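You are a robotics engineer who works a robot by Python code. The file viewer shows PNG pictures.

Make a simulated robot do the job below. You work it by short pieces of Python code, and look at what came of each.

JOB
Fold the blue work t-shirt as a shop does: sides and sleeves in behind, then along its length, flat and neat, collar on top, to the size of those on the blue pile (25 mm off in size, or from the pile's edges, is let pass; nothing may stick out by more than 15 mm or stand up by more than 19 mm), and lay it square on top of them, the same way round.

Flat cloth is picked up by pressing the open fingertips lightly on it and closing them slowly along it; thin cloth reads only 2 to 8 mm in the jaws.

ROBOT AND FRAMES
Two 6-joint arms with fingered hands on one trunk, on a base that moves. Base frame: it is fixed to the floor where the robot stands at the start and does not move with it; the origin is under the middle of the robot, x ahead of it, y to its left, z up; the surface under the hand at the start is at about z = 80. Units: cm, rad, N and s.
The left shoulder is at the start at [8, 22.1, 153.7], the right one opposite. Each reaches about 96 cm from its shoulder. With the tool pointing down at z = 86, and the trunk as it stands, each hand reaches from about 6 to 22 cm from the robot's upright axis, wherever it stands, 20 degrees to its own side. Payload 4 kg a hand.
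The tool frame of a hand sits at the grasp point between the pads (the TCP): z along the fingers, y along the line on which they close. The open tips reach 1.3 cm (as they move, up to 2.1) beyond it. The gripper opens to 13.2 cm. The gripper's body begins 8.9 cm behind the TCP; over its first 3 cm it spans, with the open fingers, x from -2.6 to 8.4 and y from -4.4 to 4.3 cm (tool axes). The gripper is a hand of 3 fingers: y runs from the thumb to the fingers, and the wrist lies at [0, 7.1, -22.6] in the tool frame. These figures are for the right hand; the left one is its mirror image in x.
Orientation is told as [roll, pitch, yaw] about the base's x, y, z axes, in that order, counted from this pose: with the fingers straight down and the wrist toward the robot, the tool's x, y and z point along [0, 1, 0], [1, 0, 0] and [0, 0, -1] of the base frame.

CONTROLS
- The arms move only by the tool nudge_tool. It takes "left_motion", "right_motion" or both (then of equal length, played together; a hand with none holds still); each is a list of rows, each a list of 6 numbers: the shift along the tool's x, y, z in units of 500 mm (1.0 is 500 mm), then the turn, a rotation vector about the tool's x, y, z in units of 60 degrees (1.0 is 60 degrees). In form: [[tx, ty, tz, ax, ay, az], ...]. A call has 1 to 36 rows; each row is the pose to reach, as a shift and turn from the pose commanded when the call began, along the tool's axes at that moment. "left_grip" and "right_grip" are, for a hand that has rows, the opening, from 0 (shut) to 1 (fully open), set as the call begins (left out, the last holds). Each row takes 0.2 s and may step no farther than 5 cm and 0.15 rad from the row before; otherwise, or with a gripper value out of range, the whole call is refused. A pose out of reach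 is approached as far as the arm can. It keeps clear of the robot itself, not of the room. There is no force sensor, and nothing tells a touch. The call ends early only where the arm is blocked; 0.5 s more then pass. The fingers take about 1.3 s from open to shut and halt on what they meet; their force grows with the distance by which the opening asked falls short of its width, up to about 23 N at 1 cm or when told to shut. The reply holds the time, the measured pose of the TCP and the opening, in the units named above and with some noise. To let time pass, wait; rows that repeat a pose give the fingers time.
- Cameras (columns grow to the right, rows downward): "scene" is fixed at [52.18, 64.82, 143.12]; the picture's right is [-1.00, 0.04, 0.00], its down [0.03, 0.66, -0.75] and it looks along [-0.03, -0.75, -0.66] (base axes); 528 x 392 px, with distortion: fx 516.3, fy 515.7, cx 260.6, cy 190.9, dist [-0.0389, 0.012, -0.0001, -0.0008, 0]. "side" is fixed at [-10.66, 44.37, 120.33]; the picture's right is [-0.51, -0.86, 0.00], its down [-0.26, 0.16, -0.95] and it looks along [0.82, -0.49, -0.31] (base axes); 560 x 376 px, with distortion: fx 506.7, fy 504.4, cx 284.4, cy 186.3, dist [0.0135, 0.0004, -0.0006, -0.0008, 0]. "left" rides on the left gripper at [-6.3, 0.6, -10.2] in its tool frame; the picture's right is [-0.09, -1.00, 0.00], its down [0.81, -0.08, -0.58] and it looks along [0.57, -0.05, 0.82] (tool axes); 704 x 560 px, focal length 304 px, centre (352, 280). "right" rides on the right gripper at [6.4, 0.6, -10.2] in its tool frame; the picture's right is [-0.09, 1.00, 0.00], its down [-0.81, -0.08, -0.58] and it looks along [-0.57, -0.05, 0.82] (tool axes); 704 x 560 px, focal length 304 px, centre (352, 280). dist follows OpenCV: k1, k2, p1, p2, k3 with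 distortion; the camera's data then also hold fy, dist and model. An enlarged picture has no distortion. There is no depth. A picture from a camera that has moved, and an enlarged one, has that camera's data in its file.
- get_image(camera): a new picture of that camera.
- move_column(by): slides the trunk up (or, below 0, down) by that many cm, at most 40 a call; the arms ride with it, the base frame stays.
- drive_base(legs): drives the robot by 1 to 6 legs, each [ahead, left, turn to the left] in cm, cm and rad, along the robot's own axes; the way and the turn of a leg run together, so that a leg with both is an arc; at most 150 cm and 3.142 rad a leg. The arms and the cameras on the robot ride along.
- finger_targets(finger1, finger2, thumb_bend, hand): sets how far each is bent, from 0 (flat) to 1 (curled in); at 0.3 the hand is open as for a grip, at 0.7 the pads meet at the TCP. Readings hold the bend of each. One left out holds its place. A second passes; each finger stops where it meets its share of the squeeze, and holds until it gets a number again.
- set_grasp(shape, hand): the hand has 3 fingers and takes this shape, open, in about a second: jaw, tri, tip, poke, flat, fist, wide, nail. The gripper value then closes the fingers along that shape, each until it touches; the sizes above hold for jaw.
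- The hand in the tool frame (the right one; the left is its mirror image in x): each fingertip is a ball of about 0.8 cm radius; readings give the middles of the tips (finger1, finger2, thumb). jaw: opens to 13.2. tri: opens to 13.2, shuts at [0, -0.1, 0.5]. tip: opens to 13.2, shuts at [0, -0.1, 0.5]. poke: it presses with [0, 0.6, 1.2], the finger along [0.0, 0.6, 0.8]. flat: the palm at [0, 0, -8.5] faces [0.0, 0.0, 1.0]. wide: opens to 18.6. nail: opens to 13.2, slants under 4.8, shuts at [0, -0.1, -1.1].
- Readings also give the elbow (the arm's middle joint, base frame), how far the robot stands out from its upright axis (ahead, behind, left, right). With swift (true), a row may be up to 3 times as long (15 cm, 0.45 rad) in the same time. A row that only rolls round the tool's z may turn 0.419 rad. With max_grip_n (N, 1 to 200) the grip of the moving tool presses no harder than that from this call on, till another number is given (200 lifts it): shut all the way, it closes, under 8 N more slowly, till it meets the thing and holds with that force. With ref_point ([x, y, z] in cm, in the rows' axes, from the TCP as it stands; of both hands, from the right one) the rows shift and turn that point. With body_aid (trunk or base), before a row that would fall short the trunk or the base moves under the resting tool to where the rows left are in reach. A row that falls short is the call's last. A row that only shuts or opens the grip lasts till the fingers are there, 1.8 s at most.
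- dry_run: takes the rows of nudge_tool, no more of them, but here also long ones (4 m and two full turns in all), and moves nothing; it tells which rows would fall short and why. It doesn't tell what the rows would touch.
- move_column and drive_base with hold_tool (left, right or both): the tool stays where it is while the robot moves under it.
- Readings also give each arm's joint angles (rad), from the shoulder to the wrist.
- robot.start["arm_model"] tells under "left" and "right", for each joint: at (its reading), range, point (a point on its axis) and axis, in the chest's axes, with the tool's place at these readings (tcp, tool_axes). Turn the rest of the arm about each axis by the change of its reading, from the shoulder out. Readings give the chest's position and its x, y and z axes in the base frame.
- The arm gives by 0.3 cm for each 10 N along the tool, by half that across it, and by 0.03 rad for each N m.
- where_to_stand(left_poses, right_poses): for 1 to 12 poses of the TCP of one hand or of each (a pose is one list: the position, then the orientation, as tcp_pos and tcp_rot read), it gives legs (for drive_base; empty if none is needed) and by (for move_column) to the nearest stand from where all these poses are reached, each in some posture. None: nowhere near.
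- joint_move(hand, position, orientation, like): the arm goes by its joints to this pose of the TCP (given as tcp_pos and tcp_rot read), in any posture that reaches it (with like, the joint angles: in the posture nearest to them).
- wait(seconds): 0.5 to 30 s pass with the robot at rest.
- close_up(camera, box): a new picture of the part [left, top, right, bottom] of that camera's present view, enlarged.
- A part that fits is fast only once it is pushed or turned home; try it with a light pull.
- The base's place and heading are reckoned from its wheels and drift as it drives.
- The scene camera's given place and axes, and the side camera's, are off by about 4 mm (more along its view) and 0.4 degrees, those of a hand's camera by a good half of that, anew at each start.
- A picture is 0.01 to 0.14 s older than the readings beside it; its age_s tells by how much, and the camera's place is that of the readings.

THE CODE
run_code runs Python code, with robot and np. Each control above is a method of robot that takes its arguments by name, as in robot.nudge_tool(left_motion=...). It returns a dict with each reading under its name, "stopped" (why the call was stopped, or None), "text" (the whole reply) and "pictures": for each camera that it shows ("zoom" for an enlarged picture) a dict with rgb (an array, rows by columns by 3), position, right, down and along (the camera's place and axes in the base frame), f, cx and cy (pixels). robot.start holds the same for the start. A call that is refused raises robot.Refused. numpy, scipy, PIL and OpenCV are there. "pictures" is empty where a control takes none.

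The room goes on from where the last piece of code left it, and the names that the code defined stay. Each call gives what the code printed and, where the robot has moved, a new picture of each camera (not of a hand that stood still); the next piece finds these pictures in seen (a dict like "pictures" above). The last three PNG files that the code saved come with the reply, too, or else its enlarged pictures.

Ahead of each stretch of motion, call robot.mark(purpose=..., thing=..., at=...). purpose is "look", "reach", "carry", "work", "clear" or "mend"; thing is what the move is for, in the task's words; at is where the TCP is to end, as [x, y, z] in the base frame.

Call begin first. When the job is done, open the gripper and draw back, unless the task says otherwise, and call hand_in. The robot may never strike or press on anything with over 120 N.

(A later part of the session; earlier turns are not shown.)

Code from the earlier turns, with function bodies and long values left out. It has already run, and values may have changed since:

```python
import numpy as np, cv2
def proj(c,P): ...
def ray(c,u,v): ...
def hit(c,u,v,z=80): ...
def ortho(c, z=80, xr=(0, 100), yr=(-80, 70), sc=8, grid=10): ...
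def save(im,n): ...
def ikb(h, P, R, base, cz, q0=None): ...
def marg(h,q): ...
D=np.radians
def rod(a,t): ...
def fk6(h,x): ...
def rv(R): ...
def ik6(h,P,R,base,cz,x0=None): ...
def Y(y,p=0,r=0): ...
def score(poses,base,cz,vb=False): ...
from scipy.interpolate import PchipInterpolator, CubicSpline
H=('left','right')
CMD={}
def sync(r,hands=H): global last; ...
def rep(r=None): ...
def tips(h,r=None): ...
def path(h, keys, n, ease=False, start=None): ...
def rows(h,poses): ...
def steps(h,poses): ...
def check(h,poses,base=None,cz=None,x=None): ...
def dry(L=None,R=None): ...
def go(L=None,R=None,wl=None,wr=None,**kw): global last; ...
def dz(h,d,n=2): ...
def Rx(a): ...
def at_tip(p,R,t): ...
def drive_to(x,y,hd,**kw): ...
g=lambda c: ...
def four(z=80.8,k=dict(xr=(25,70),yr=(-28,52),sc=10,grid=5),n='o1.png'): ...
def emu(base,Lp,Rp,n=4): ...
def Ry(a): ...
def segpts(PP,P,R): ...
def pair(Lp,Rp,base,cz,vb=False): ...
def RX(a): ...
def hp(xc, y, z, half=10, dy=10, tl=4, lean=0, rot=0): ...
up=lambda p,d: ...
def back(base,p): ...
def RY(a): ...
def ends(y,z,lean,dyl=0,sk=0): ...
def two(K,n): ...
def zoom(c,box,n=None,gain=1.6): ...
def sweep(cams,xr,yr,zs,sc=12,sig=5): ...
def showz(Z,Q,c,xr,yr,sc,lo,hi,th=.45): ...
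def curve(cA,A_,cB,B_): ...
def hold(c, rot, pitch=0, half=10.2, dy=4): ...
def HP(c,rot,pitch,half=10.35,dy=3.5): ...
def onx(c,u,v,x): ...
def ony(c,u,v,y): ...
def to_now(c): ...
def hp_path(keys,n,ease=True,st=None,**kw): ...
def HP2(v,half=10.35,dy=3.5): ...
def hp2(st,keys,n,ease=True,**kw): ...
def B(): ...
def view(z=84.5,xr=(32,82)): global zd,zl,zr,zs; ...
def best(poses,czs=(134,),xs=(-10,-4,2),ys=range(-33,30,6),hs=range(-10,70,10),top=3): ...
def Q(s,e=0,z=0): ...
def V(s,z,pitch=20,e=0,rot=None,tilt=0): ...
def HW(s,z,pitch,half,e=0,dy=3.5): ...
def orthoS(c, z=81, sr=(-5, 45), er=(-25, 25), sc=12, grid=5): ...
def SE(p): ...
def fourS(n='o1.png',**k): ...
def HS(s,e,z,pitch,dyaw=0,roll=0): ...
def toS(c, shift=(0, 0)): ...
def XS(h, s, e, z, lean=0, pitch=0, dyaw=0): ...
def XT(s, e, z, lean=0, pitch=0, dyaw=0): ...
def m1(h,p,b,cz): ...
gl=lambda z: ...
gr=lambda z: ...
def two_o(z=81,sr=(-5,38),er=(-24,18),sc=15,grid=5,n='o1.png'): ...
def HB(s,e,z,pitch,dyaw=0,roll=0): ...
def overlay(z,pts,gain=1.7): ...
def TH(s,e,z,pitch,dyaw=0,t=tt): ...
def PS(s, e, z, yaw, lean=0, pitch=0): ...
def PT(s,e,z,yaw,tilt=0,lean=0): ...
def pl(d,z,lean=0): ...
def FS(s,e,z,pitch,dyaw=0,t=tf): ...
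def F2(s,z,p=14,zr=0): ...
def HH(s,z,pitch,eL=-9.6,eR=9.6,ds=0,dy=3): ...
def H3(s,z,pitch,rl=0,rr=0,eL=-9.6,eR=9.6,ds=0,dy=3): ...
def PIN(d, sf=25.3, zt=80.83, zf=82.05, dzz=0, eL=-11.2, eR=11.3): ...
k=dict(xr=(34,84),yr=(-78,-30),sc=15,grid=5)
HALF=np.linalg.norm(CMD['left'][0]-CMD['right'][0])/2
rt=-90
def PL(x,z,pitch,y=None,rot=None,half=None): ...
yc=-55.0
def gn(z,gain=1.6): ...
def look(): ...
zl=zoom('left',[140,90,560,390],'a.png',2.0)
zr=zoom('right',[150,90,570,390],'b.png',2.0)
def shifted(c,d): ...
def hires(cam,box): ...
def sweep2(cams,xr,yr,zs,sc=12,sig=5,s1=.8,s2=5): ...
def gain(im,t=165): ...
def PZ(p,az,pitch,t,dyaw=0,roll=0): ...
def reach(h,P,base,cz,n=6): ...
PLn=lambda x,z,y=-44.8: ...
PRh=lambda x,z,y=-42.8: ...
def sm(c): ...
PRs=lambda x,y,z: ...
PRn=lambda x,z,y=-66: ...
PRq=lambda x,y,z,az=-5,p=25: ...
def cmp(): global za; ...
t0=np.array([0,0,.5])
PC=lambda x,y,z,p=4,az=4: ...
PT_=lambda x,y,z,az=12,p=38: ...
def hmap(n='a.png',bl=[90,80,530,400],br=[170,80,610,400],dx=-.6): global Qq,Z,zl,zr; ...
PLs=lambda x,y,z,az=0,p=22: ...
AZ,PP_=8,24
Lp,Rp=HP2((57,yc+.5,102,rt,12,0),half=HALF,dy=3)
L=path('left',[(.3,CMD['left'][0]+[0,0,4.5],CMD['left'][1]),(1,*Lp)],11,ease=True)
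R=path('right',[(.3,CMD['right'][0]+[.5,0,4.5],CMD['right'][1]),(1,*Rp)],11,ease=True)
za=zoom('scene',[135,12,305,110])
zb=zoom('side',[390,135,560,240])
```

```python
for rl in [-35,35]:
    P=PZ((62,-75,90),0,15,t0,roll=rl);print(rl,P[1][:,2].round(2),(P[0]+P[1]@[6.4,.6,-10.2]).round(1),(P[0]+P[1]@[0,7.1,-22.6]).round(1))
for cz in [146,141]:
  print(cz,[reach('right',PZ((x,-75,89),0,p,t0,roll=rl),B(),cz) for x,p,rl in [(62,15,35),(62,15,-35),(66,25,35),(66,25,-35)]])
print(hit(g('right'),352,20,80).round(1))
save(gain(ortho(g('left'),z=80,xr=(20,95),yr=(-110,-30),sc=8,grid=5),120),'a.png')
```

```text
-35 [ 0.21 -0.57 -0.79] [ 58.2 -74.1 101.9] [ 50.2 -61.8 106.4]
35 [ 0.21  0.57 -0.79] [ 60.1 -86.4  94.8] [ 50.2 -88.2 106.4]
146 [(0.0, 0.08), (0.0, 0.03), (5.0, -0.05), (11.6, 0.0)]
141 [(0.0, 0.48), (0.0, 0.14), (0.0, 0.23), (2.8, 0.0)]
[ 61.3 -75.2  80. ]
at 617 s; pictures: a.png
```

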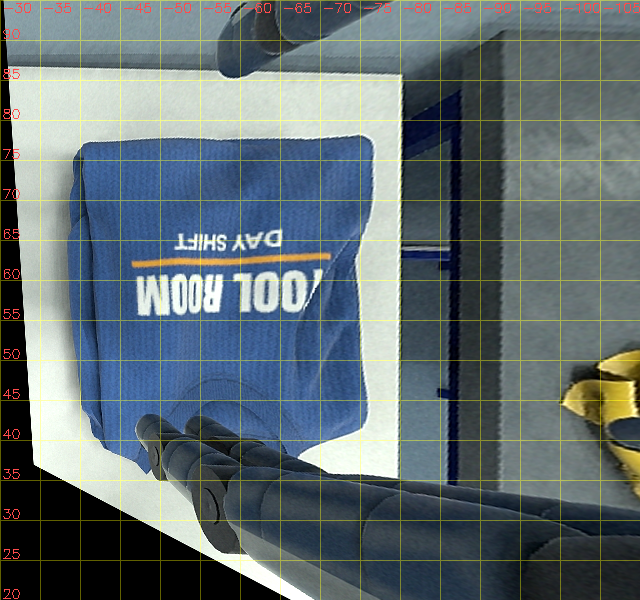

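```python
R=path('right',[(1,*PZ((62,-75,100.5),0,15,t0,roll=35))],9,ease=True);L=path('left',[(1,*PZ((62,-38,106),-15,20,t0))],9,ease=True)
check('right',R,B());check('left',L,B());d=dry(L,R);print(d['text'][:200])
if 'short' not in d['text']:
    robot.mark(purpose='look',thing='right edge of the blue work t-shirt',at=[62,-75,89.5])
    go(L,R)
    r=robot.move_column(by=-11);last=r
    for h in H: CMD[h]=(CMD[h][0]+[0,0,-11],CMD[h][1])
    rep()
    z1=zoom('right',[100,170,620,460],'a.png',2.4)
```

```text
right steps (np.float64(1.52), np.float64(0.087)) err 0.00 margin 0.41 elbow z 116 wrist x 50
left steps (np.float64(1.19), np.float64(0.036)) err 0.00 margin 0.39 elbow z 116 wrist x 48
every row is in reach
left fingertips at the last pose, as now bent (base frame): [[55.5, -35.1, 103.5], [54.9, -37.5, 103.5], [68.7, -39.9, 108.7]]
right fingertips at the last pose, as now bent (bas
t 621.9 stopped None base [2.82, -24.57, -0.22] chest [3.27, -25.02, 141.51]
left [61.75, -38.07, 95.63] [ -0.1  20.1 164.9] cmd [ 61.83 -37.96  95.47] w 13.16 tips [[-1.26, 7.42, 0.47], [1.24, 7.39, 0.48], [0.06, -7.52, 0.41]] q [-0.52  0.17  1.78 -0.49 -1.01 -2.62]
right [61.96, -75.29, 89.95] [ -34.8   15.  -179.9] cmd [ 61.89 -75.29  89.9 ] w 13.18 tips [[1.26, 7.4, 0.51], [-1.2, 7.37, 0.52], [0.03, -7.48, 0.4]] q [ 0.52  0.66  0.78  1.13 -1.22  2.26]
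at 622 s; pictures: scene, right, left, side, a.png
```

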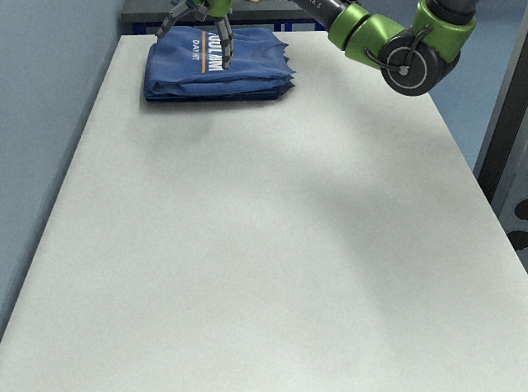

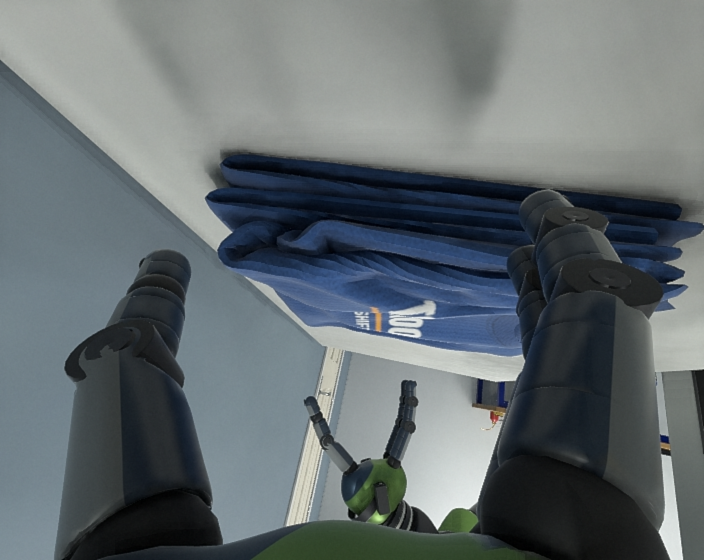

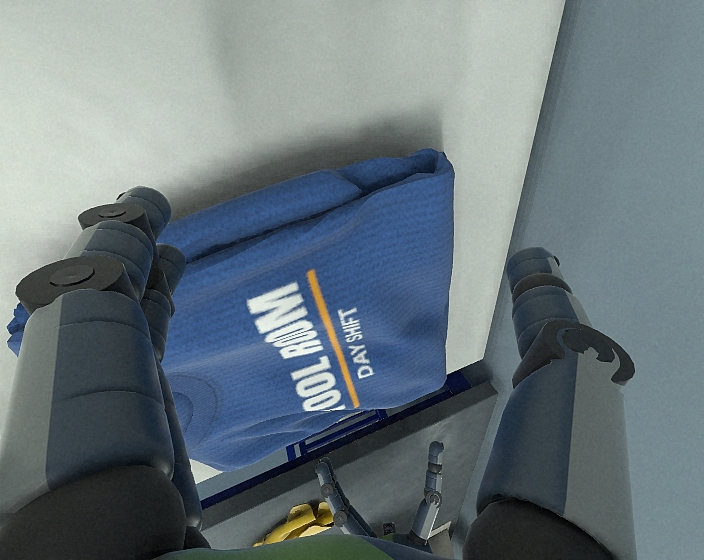

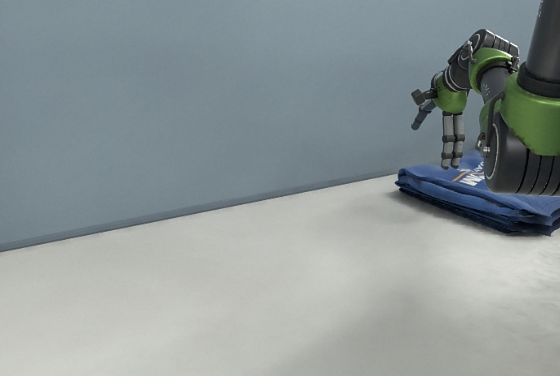

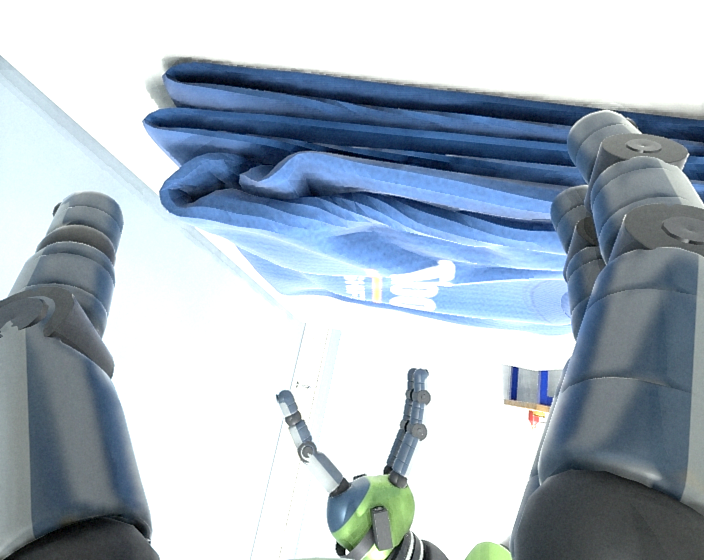

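```python
z1=hires('right',[195,150,445,350])
save(cv2.resize(gn(z1,2.6)[::-1,::-1].copy(),None,fx=1.6,fy=1.6,interpolation=cv2.INTER_CUBIC),'a.png')
def orthoY(c,y,xr=(38,80),zr=(78,93),sc=28):
    xs=np.arange(xr[0],xr[1],1/sc);zs=np.arange(zr[1],zr[0],-1/sc);X,Z_=np.meshgrid(xs,zs)
    uv=np.nan_to_num(proj(c,np.stack([X,np.full_like(X,y),Z_],-1)),nan=-1e4).astype(np.float32)
    im=cv2.remap(np.ascontiguousarray(gn(c,2.6)),uv[...,0],uv[...,1],cv2.INTER_CUBIC,borderValue=(0,0,0));o=im.copy()
    for x in range(xr[0],xr[1],2): cv2.line(o,(int((x-xr[0])*sc),0),(int((x-xr[0])*sc),im.shape[0]),(255,255,0),1)
    for z in range(zr[0],zr[1],2): cv2.line(o,(0,int((zr[1]-z)*sc)),(im.shape[1],int((zr[1]-z)*sc)),(255,255,0),1)
    im=cv2.addWeighted(im,.75,o,.25,0)
    for x in range(xr[0],xr[1],2): cv2.putText(im,str(x),(int((x-xr[0])*sc),12),0,.45,(255,0,0),1)
    for z in range(zr[0],zr[1],2): cv2.putText(im,str(z),(0,int((zr[1]-z)*sc)),0,.45,(255,0,0),1)
    return im
save(orthoY(z1,-67.3,xr=(54,80),sc=40),'b.png')
```

```text
at 622 s; pictures: a.png, b.png
```

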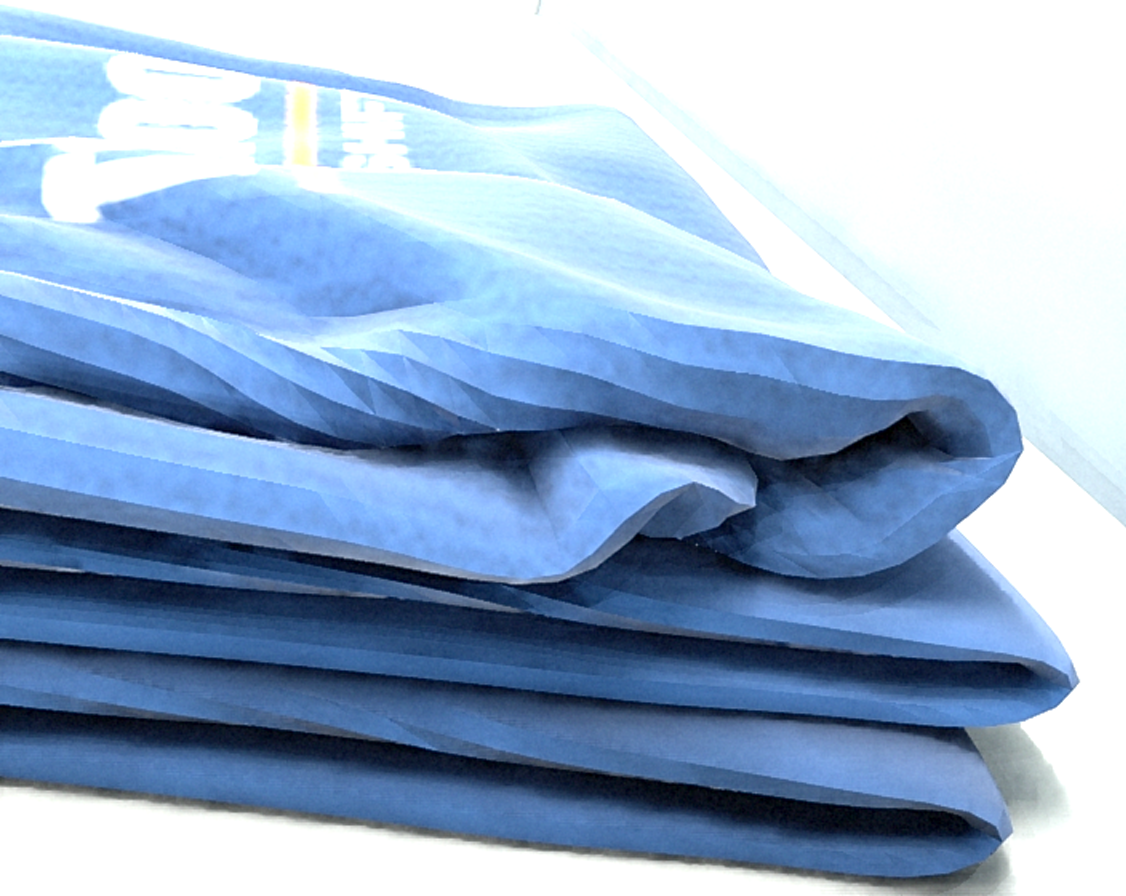

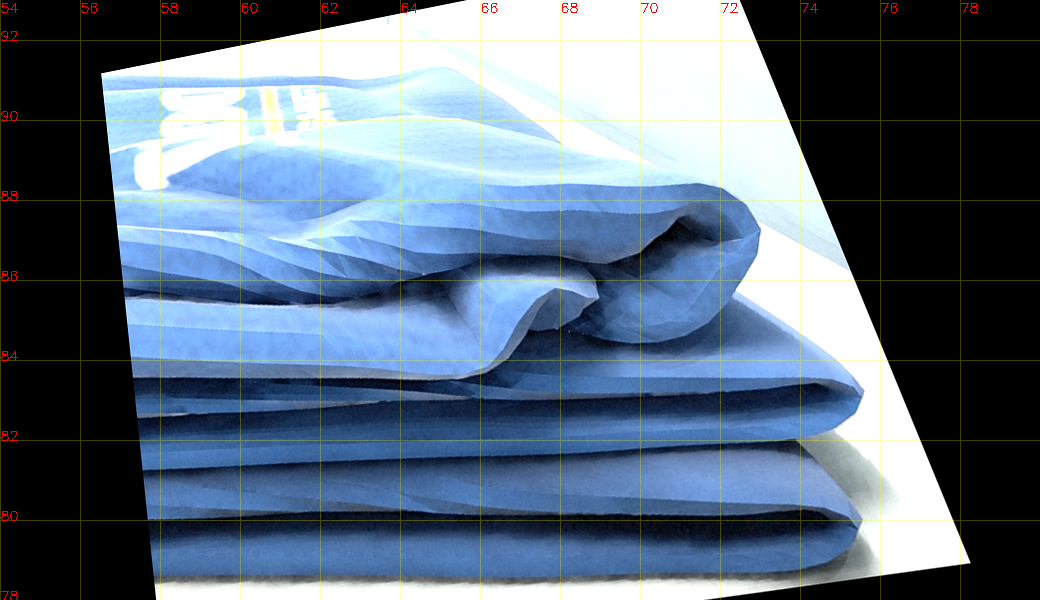

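```python
tth=np.array([0,-5.1,.4])
def PTH(p,az=270,pitch=-38,lean=20,t=tth):
    Rm=RY(-lean)@PZ((0,0,0),az,pitch,t0)[1];return (at_tip(np.array(p,float),Rm,t),Rm)
P=PTH((71.2,-64.3,85));print(P[0].round(1),P[1].round(2),'cam',(P[0]+P[1]@[6.4,.6,-10.2]).round(1),'fingers',(P[0]+P[1]@[1.2,5.1,.5]).round(1),'body',[(P[0]+P[1]@[8.4,y,-8.9]).round(1) for y in(-4.4,4.3)])
# loop opening from two views
for n,px in [('loop slit',(905,425)),('nose extreme',(1020,435)),('ruck top',(755,495))]:
    u,v=703-px[0]/1.6,559-px[1]/1.6
    d=ray(z1,u,v);print(n,[(z1['position']+d*(y-z1['position'][1])/d[1]).round(1) for y in(-67,-66,-65)])
save(gain(ortho(zr,z=86.8,xr=(60,78),yr=(-72,-56),sc=40,grid=2),150),'a.png')
def spin(n=20):
    out=[];P0=CMD['right'][0];P1=PTH((70.8,-69.5,88.5))[0]
    f=PchipInterpolator([0,.25,.75,1],np.array([[*P0,0,15,35,0],[*(P0+[0,3,7]),45,8,15,4],[*(P1+[-2,0,6]),230,-20,0,16],[*P1,270,-38,0,20]]))
    t=np.arange(1,n+1)/n;t=.5*t+.5*(1-np.cos(np.pi*t))/2
    for v in f(t):
        Rm=RY(-v[6])@PZ((0,0,0),v[3],v[4],t0,roll=v[5])[1];out.append((v[:3],Rm))
    return out
R=spin(22);o=check('right',R+[PTH((71.2,-66.5,86.2)),PTH((71.2,-64.3,85)),PTH((74,-64.8,85))],B());print(o[:,:2].round(2).T)
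print(robot.dry_run(right_motion=rows('right',R))['text'][:400])
```

```text
[ 70.  -60.5  88.2] [[-0.94 -0.21  0.27]
 [-0.    0.79  0.62]
 [-0.34  0.58 -0.74]] cam [ 61.1 -66.3  94. ] fingers [ 68.  -56.2  90.4] body [array([ 60.7, -69.5,  89.4]), array([ 58.8, -62.6,  94.5])]
loop slit [array([ 71.1, -67. ,  87.2]), array([ 71.7, -66. ,  86.9]), array([ 72.3, -65. ,  86.5])]
nose extreme [array([ 73.1, -67. ,  87.4]), array([ 73.8, -66. ,  87. ]), array([ 74.4, -65. ,  86.7])]
ruck top [array([ 69.1, -67. ,  85.6]), array([ 69.5, -66. ,  85.2]), array([ 70. , -65. ,  84.7])]
right steps (np.float64(3.8), np.float64(0.459)) err 9.21 margin 0.00 elbow z 112 wrist x 65
[[0.   0.   0.   0.   0.   0.   0.   0.01 0.13 5.4  9.21 8.88 4.37 0.01 0.01 0.   0.   0.   0.   0.   0.   0.   0.   0.   0.  ]
 [0.55 0.61 0.64 0.56 0.47 0.38 0.27 0.14 0.   0.   0.   0.   0.   0.03 0.17 0.28 0.39 0.48 0.56 0.63 0.69 0.61 0.58 0.59 0.34]]
right hand would fall short: row 10, 11, 12, 13, 14, 15, 16, 17, 18, 19, 20, 21, 22 (row 10: joint 5 at its end (1 is at the shoulder); short by 1.1 cm and 0.384 rad; another posture of the arm reaches the last pose; with body_aid the robot looks for a place from which the rows are in reach)
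right fingertips at the last pose, as now bent (base frame): [[67.1, -59.6, 95.3], [69.3, -59.7, 96.1], [71
at 622 s; pictures: scene, side, a.png
```

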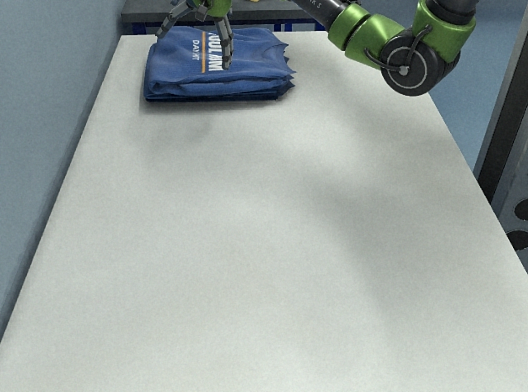

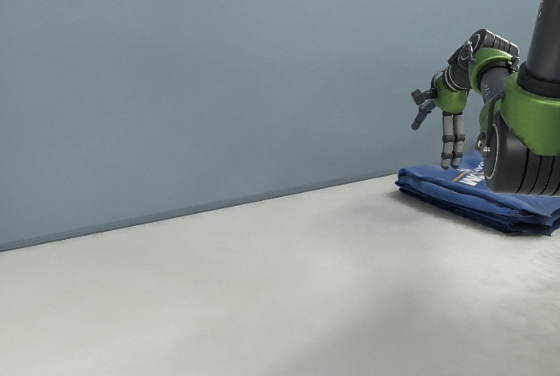

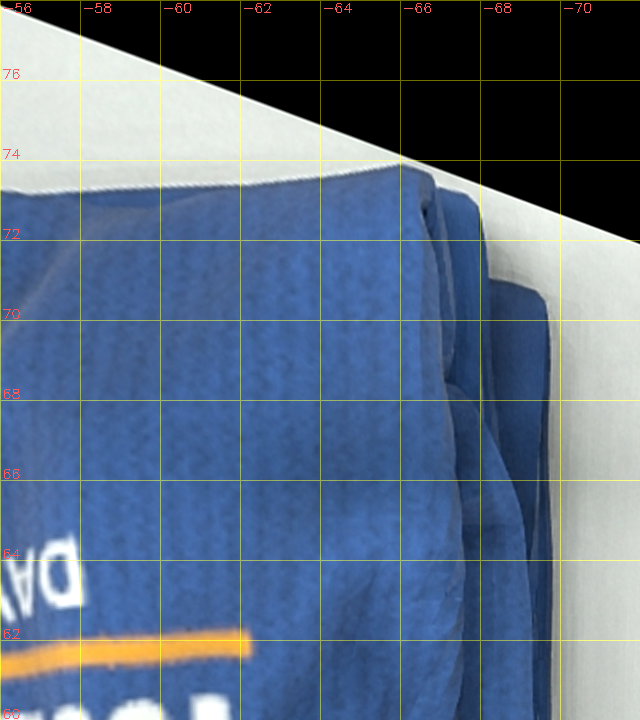

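```python
from scipy.spatial.transform import Rotation as Rot
def tiltR(z):
    z=z/np.linalg.norm(z);a=np.cross([0,0,-1.],z);s=np.linalg.norm(a)
    return Rot.from_rotvec(a/s*np.arctan2(s,-z[2])).as_matrix() if s>1e-9 else np.eye(3)
def decomp(Rm):
    M=tiltR(Rm[:,2]).T@Rm;return np.degrees(np.arctan2(-M[1,1],-M[0,1]))
def comp(z,az): return tiltR(np.array(z,float))@PZ((0,0,0),az,0,t0)[1]
def spinpath(h,keys,n,az0=None):
    P0,R0=CMD[h];a0=decomp(R0) if az0 is None else az0
    f=PchipInterpolator([0]+[k_[0] for k_ in keys],np.array([[*P0,*R0[:,2],a0]]+[[*k_[1],*k_[2],k_[3]] for k_ in keys],float))
    t=np.arange(1,n+1)/n;t=.6*t+.4*(1-np.cos(np.pi*t))/2
    return [(v[:3],comp(v[3:6],v[6])) for v in f(t)]
P1,R1=PTH((71.0,-70,88));aE=decomp(R1)%360;print(decomp(CMD['right'][1]),aE,np.abs(comp(R1[:,2],aE)-R1).max())
P0=CMD['right'][0]
R=spinpath('right',[(.22,P0+[0,2,7],(.4,.4,-.82),50),(.5,(64,-70,98),(.5,.3,-.8),140),(.8,P1+[-2,-1,5],(.38,.5,-.78),235),(1,P1,R1[:,2],aE)],20)
o=check('right',R,B());print(o[:,1].round(2))
print('lowest tips',min((p+r@np.array(t))[2] for p,r in R for t in [(1.2,5.1,.5),(-1.2,5.1,.5),(0,-5.1,.4)]))
print(robot.dry_run(right_motion=rows('right',R))['text'][:400])
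```

```text
4.753951857115336 276.94881047782434 2.7755575615628914e-16
right steps (np.float64(1.63), np.float64(0.373)) err 6.19 margin 0.00 elbow z 112 wrist x 62
[0.59 0.68 0.62 0.54 0.43 0.3  0.16 0.02 0.   0.   0.   0.   0.   0.12 0.25 0.36 0.48 0.59 0.62 0.56]
lowest tips 87.99999999999999
right hand would fall short: row 9, 10, 11, 12, 13, 14, 15, 16, 17, 18, 19, 20 (row 9: joint 5 at its end (1 is at the shoulder); short by 0.6 cm and 0.262 rad; another posture of the arm reaches the last pose; with body_aid the robot looks for a place from which the rows are in reach)
right fingertips at the last pose, as now bent (base frame): [[67.3, -60.2, 94.8], [69.5, -60.2, 95.6], [71.5, -7
at 622 s; pictures: scene, side
```

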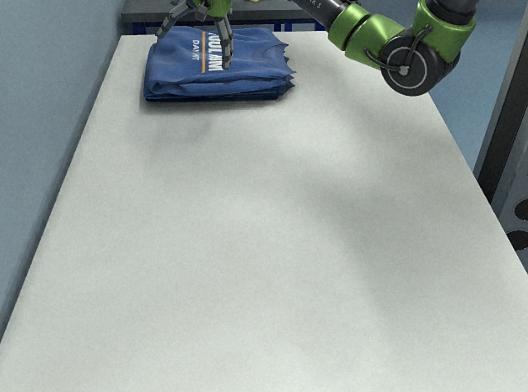

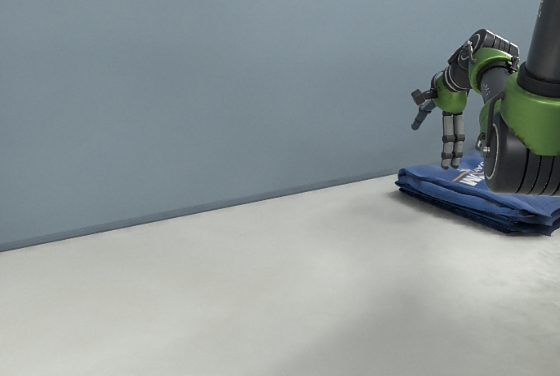

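```python
best=None
for zm,h_ in [((.7,.15,-.7),99),((.8,.1,-.6),100),((.75,0,-.66),98)]:
    R=spinpath('right',[(.22,P0+[1,2,7],(.5,.35,-.79),50),(.42,(67,-70,h_),zm,115),(.6,(68,-68,h_),zm,175),(.82,P1+[-1.5,-1,5.5],(.45,.45,-.77),240),(1,P1,R1[:,2],aE)],20)
    o=check('right',R,B());print(o[:,1].round(2))
    low=min((p+r@np.array(t))[2] for p,r in R[:-3] for t in [(1.2,5.1,.5),(-1.2,5.1,.5),(0,-5.1,.4),(8.4,4,-9),(8.4,-4,-9)]);print('lowest',round(low,1))
    if best is None and o[:,0].max()<.1 and o[:,1].min()>.08: best=R
if best: R=best;print(robot.dry_run(right_motion=rows('right',R))['text'][:300])
```

```text
right steps (np.float64(1.89), np.float64(0.397)) err 0.01 margin 0.05 elbow z 111 wrist x 62
[0.6  0.69 0.65 0.58 0.49 0.39 0.29 0.21 0.12 0.06 0.05 0.1  0.14 0.21 0.29 0.38 0.49 0.59 0.65 0.56]
lowest 88.5
right steps (np.float64(2.06), np.float64(0.425)) err 0.01 margin 0.16 elbow z 110 wrist x 62
[0.58 0.67 0.65 0.58 0.49 0.4  0.33 0.28 0.22 0.16 0.16 0.2  0.21 0.23 0.29 0.38 0.49 0.58 0.64 0.56]
lowest 88.4
right steps (np.float64(1.83), np.float64(0.434)) err 0.01 margin 0.17 elbow z 109 wrist x 62
[0.58 0.67 0.64 0.57 0.49 0.41 0.35 0.32 0.24 0.18 0.17 0.21 0.22 0.24 0.3  0.38 0.48 0.58 0.65 0.56]
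lowest 88.6
right hand would fall short: row 12, 13, 14, 15, 16, 17, 18, 19, 20 (row 12: joint 6 at its end (1 is at the shoulder); short by 0.3 cm and 2.566 rad; another posture of the arm reaches the last pose; with body_aid the robot looks for a place from which the rows are in reach)
right fingertips at the
at 622 s; pictures: scene, side
```

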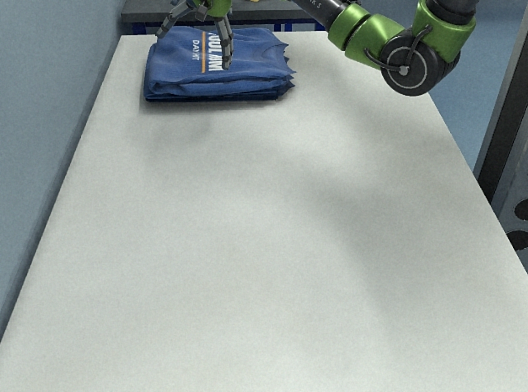

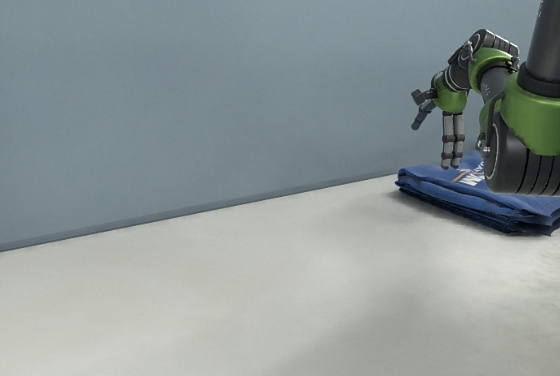

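```python
def rows(h,poses):
    P,R=CMD[h];out=[];pv=np.zeros(3)
    for p,r in poses:
        v=Rot.from_matrix(R.T@r).as_rotvec();a=np.linalg.norm(v)
        if a>1 and v@pv<0:v=v*(a-2*np.pi)/a
        pv=v;out.append(list(map(float,np.r_[R.T@(p-P)/50,v/D(60)])))
    return out
R=spinpath('right',[(.22,P0+[1,2,7],(.5,.35,-.79),50),(.42,(67,-70,100),(.8,.1,-.6),115),(.6,(68,-68,100),(.8,.1,-.6),175),(.82,P1+[-1.5,-1,5.5],(.45,.45,-.77),240),(1,P1,R1[:,2],aE)],26)
check('right',R,B())
d=robot.dry_run(right_motion=rows('right',R));print(d['text'][:300])
if 'short' not in d['text']:
    robot.mark(purpose='reach',thing='ruck in the blue work t-shirt',at=list(R[-1][0]))
    go(R=R,wr=8.5,swift=True);rep();print(tips('right').round(2))
    z1=zoom('right',[100,100,500,400],'a.png',2.4)
```

```text
right steps (np.float64(1.6), np.float64(0.331)) err 0.00 margin 0.16 elbow z 110 wrist x 62
every row is in reach
right fingertips at the last pose, as now bent (base frame): [[67.3, -60.2, 94.8], [69.5, -60.2, 95.6], [71.5, -71.9, 86.7]]
t 627.6 stopped None base [2.82, -24.57, -0.22] chest [3.31, -24.98, 141.52]
left [61.74, -38.09, 95.49] [ -0.1  20.1 164.9] cmd [ 61.83 -37.96  95.47] w 13.16 tips [[-1.26, 7.42, 0.47], [1.24, 7.39, 0.48], [0.06, -7.52, 0.41]] q [-0.52  0.17  1.78 -0.49 -1.01 -2.61]
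right [69.84, -66.25, 91.34] [-25.1 -35.4 105.1] cmd [ 69.82 -66.23  91.25] w 8.47 tips [[1.16, 5.0, 0.44], [-1.18, 5.05, 0.51], [-0.02, -5.21, 0.28]] q [ 0.22  0.72  0.86  0.12 -1.24 -2.02]
[[ 67.81 -62.04  93.51]
 [ 70.02 -61.96  94.3 ]
 [ 71.04 -70.18  88.12]]
at 628 s; pictures: scene, right, side, a.png
```

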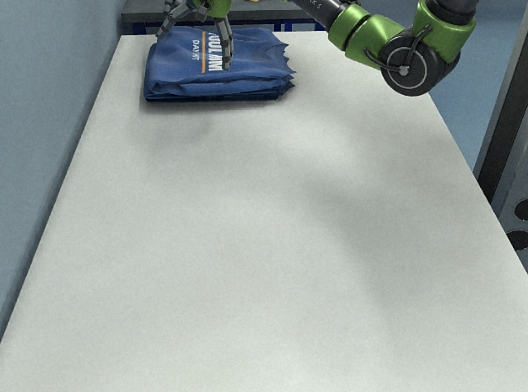

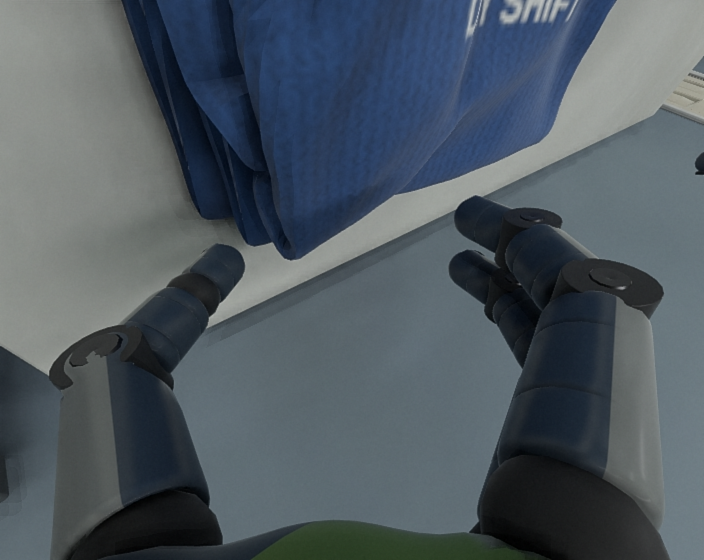

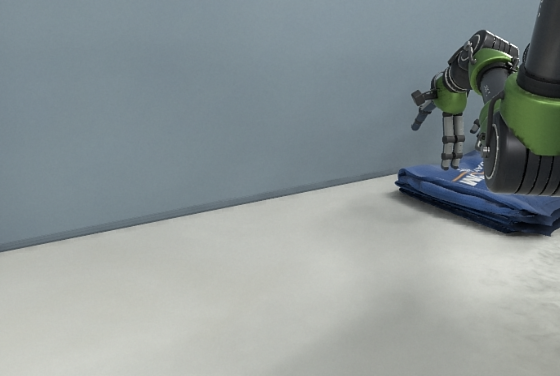

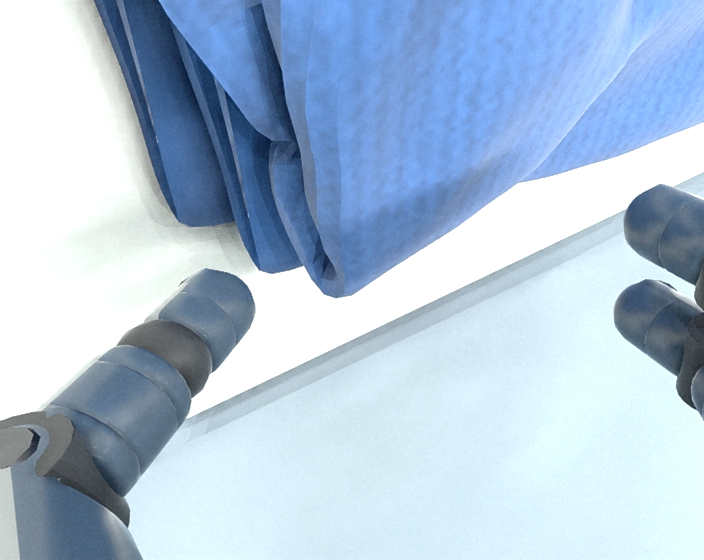

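```python
def atx(c,u,v,x):
    d=ray(c,u,v);return (c['position']+d*(x-c['position'][0])/d[0]).round(2)
print('nose corner',[atx(z1,335,292,x) for x in(73,73.4,73.8)])
print('slit',[atx(z1,325,272,x) for x in(71.2,72,72.5)])
print('lower edge',[atx(z1,274,185,x) for x in(70,70.6,71.2)])
print('top edge',[atx(z1,305,200,x) for x in(69.5,70,70.6)])
print('ruck end',[atx(z1,283,142,x) for x in(68.6,69,69.5)])
```

```text
nose corner [array([ 73.  , -66.62,  87.09]), array([ 73.4 , -66.44,  86.76]), array([ 73.8 , -66.26,  86.43])]
slit [array([ 71.2 , -67.28,  87.81]), array([ 72.  , -66.91,  87.09]), array([ 72.5 , -66.68,  86.65])]
lower edge [array([ 70.  , -67.34,  85.39]), array([ 70.6 , -67.03,  84.62]), array([ 71.2 , -66.73,  83.86])]
top edge [array([ 69.5 , -67.22,  86.91]), array([ 70.  , -66.95,  86.33]), array([ 70.6 , -66.61,  85.62])]
ruck end [array([ 68.6 , -67.1 ,  85.74]), array([ 69.  , -66.85,  85.16]), array([ 69.5 , -66.53,  84.43])]
at 628 s; pictures: none, as the robot has not moved
```

```python
R=path('right',[(.3,*PTH((70.9,-68.6,86.4))),(.7,*PTH((70.9,-66.2,85.75))),(1,*PTH((70.9,-64.8,85.15)))],10);check('right',R,B())
robot.mark(purpose='work',thing='ruck in the blue work t-shirt',at=list(R[-1][0]))
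go(R=R);rep();print(tips('right').round(2))
z1=zoom('right',[100,100,500,400],'a.png',2.4)
za=zoom('scene',[135,12,305,110]);A0=gn(za);zb=zoom('side',[390,135,560,240]);save(np.hstack([gn(za)[:375],gn(zb)[:375]]),'c.png')
```

```text
right steps (np.float64(0.79), np.float64(0.0)) err 0.00 margin 0.55 elbow z 114 wrist x 62
t 630.0 stopped None base [2.82, -24.57, -0.22] chest [3.27, -24.95, 141.52]
left [61.72, -38.07, 95.51] [ -0.1  20.1 164.9] cmd [ 61.83 -37.96  95.47] w 13.16 tips [[-1.26, 7.42, 0.47], [1.24, 7.39, 0.48], [0.06, -7.52, 0.41]] q [-0.52  0.17  1.78 -0.49 -1.01 -2.61]
right [69.71, -61.04, 88.53] [-25.1 -35.2 105. ] cmd [ 69.72 -61.03  88.4 ] w 8.47 tips [[1.16, 5.0, 0.44], [-1.18, 5.05, 0.51], [-0.02, -5.21, 0.28]] q [ 0.14  0.64  0.92  0.09 -1.21 -1.94]
[[ 67.68 -56.82  90.68]
 [ 69.89 -56.74  91.47]
 [ 70.91 -64.98  85.33]]
at 630 s; pictures: scene, right, side, a.png, c.png
```

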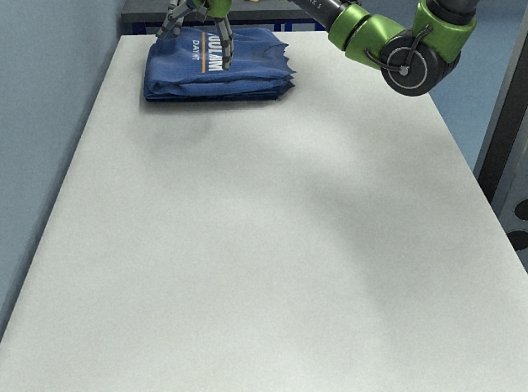

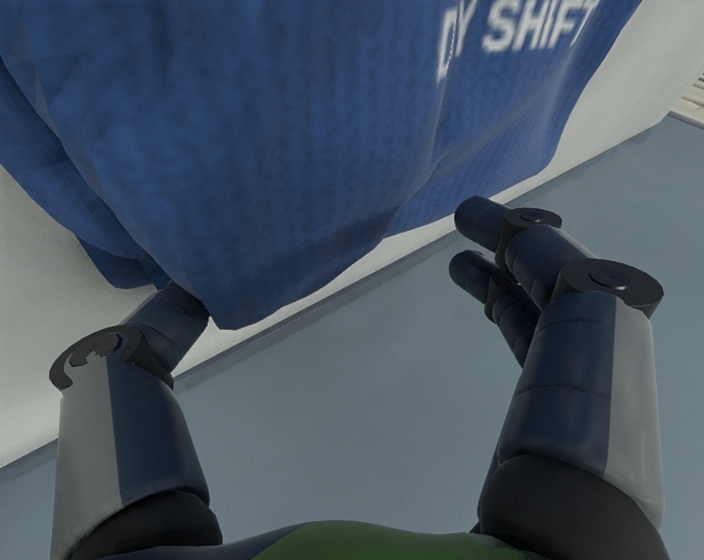

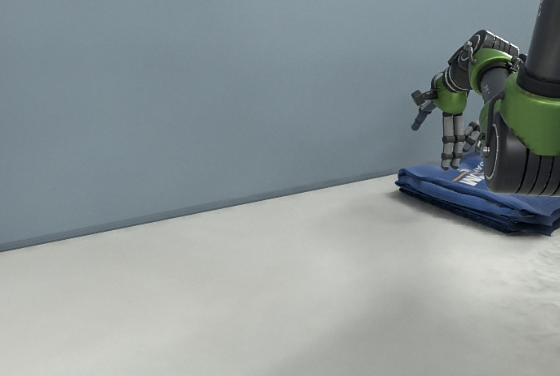

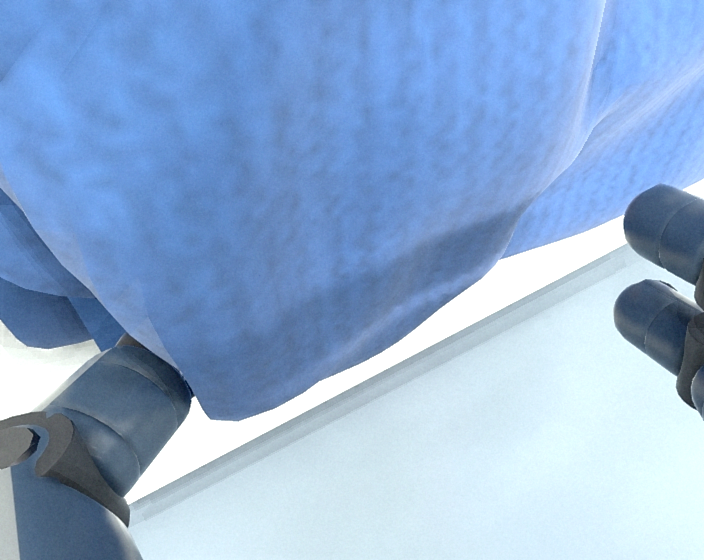

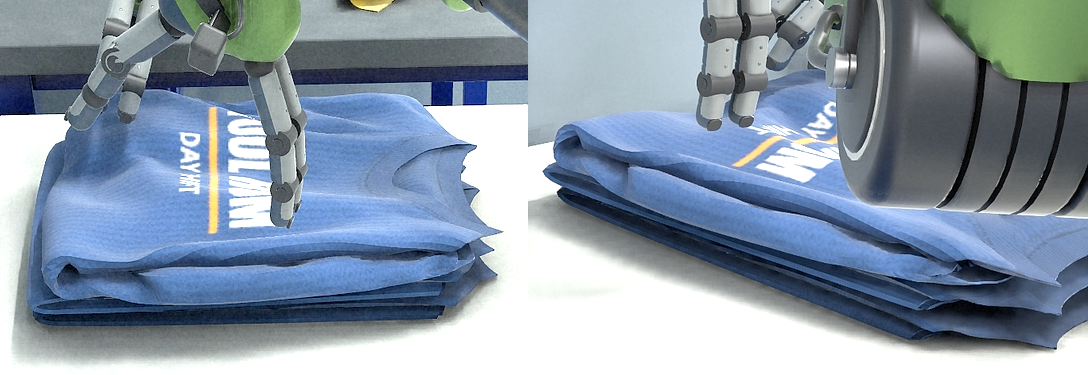

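```python
R=path('right',[(.25,*PTH((70.9,-64.3,84.75))),(1,*PTH((73.7,-64.7,84.75)))],12);check('right',R,B())
robot.mark(purpose='work',thing='ruck in the blue work t-shirt',at=list(R[-1][0]))
go(R=R);rep();print(tips('right').round(2))
z1=zoom('right',[0,0,500,400],'a.png',2.4)
za=zoom('scene',[135,12,305,110]);zb=zoom('side',[390,135,560,240]);save(np.hstack([gn(za)[:375],gn(zb)[:375]]),'c.png')
```

```text
right steps (np.float64(0.54), np.float64(0.0)) err 0.01 margin 0.36 elbow z 114 wrist x 65
t 633.0 stopped None base [2.82, -24.57, -0.22] chest [3.14, -24.86, 141.52]
left [61.68, -38.02, 95.53] [ -0.1  20.1 164.9] cmd [ 61.83 -37.96  95.47] w 13.16 tips [[-1.26, 7.42, 0.47], [1.24, 7.39, 0.48], [0.06, -7.52, 0.41]] q [-0.52  0.17  1.77 -0.49 -1.01 -2.62]
right [72.48, -60.89, 88.32] [-24.9 -35.1 104.8] cmd [ 72.52 -60.93  88.  ] w 8.34 tips [[1.16, 5.0, 0.44], [-1.18, 5.05, 0.51], [0.01, -4.94, 0.45]] q [ 0.13  0.77  0.68  0.09 -1.1  -1.93]
[[ 70.47 -56.66  90.47]
 [ 72.67 -56.59  91.25]
 [ 73.63 -64.52  85.14]]
at 633 s; pictures: scene, right, side, a.png, c.png
```

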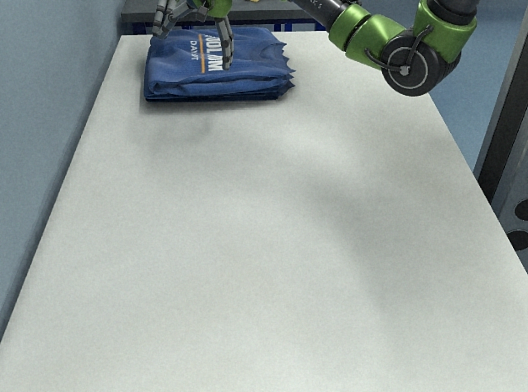

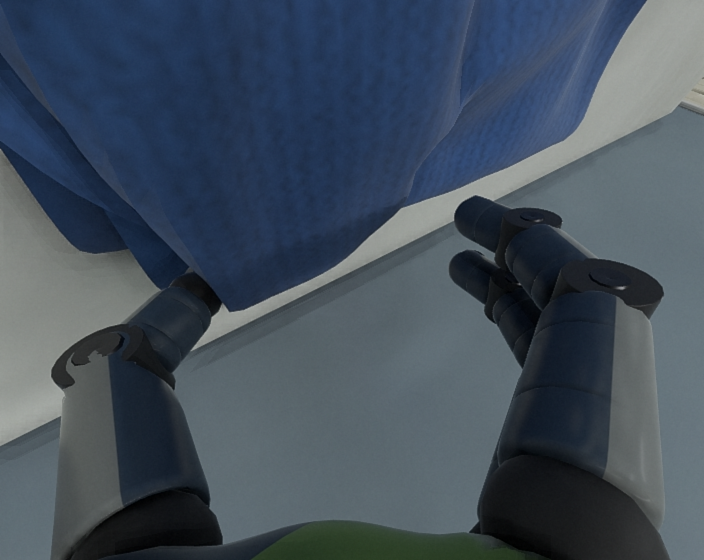

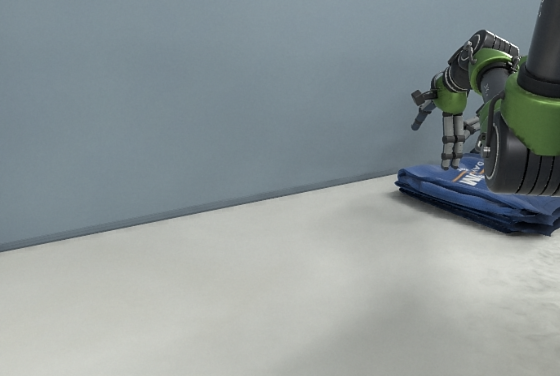

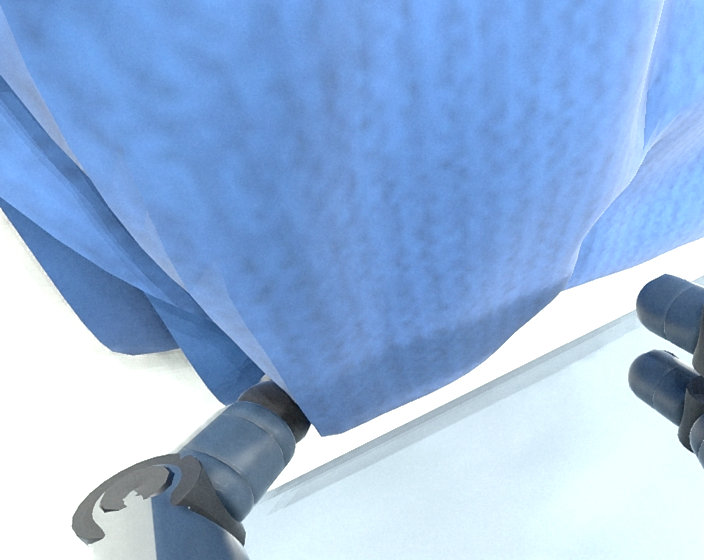

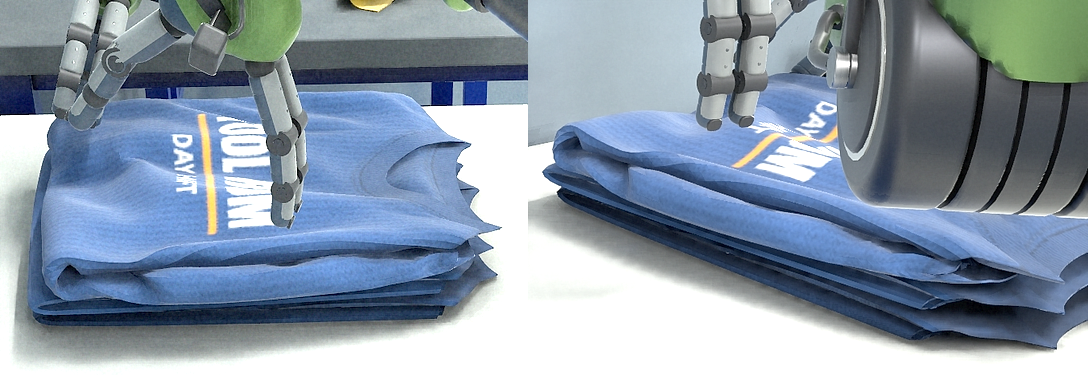

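```python
R=path('right',[(.3,*PTH((73.3,-65.8,85.1))),(.55,*PTH((73,-67.8,85.7))),(1,*PTH((70,-73,89)))],11);check('right',R,B())
robot.mark(purpose='clear',thing='blue work t-shirt',at=list(R[-1][0]))
go(R=R);rep();print(tips('right').round(2))
z1=zoom('right',[100,0,704,400],'a.png',2.2)
za=zoom('scene',[135,12,305,110]);zb=zoom('side',[390,135,560,240]);save(np.hstack([gn(za)[:375],gn(zb)[:375]]),'c.png')
save(np.hstack([gain(ortho(g('left'),z=86,**k),140),gain(ortho(g('right'),z=86,**k),140)]),'b.png')
```

```text
right steps (np.float64(1.75), np.float64(0.0)) err 0.01 margin 0.35 elbow z 116 wrist x 65
t 636.4 stopped None base [2.82, -24.57, -0.22] chest [3.29, -24.98, 141.52]
left [61.72, -38.09, 95.51] [ -0.1  20.1 164.9] cmd [ 61.83 -37.96  95.47] w 13.16 tips [[-1.26, 7.42, 0.47], [1.24, 7.39, 0.48], [0.06, -7.52, 0.41]] q [-0.52  0.17  1.78 -0.49 -1.01 -2.62]
right [68.83, -69.26, 92.27] [-25.1 -35.4 105. ] cmd [ 68.82 -69.23  92.25] w 8.45 tips [[1.16, 5.0, 0.44], [-1.18, 5.05, 0.51], [0.05, -5.14, 0.37]] q [ 0.27  0.74  0.85  0.14 -1.26 -2.07]
[[ 66.81 -65.05  94.44]
 [ 69.01 -64.97  95.23]
 [ 69.97 -73.08  89.  ]]
at 636 s; pictures: scene, right, side, a.png, c.png, b.png
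```

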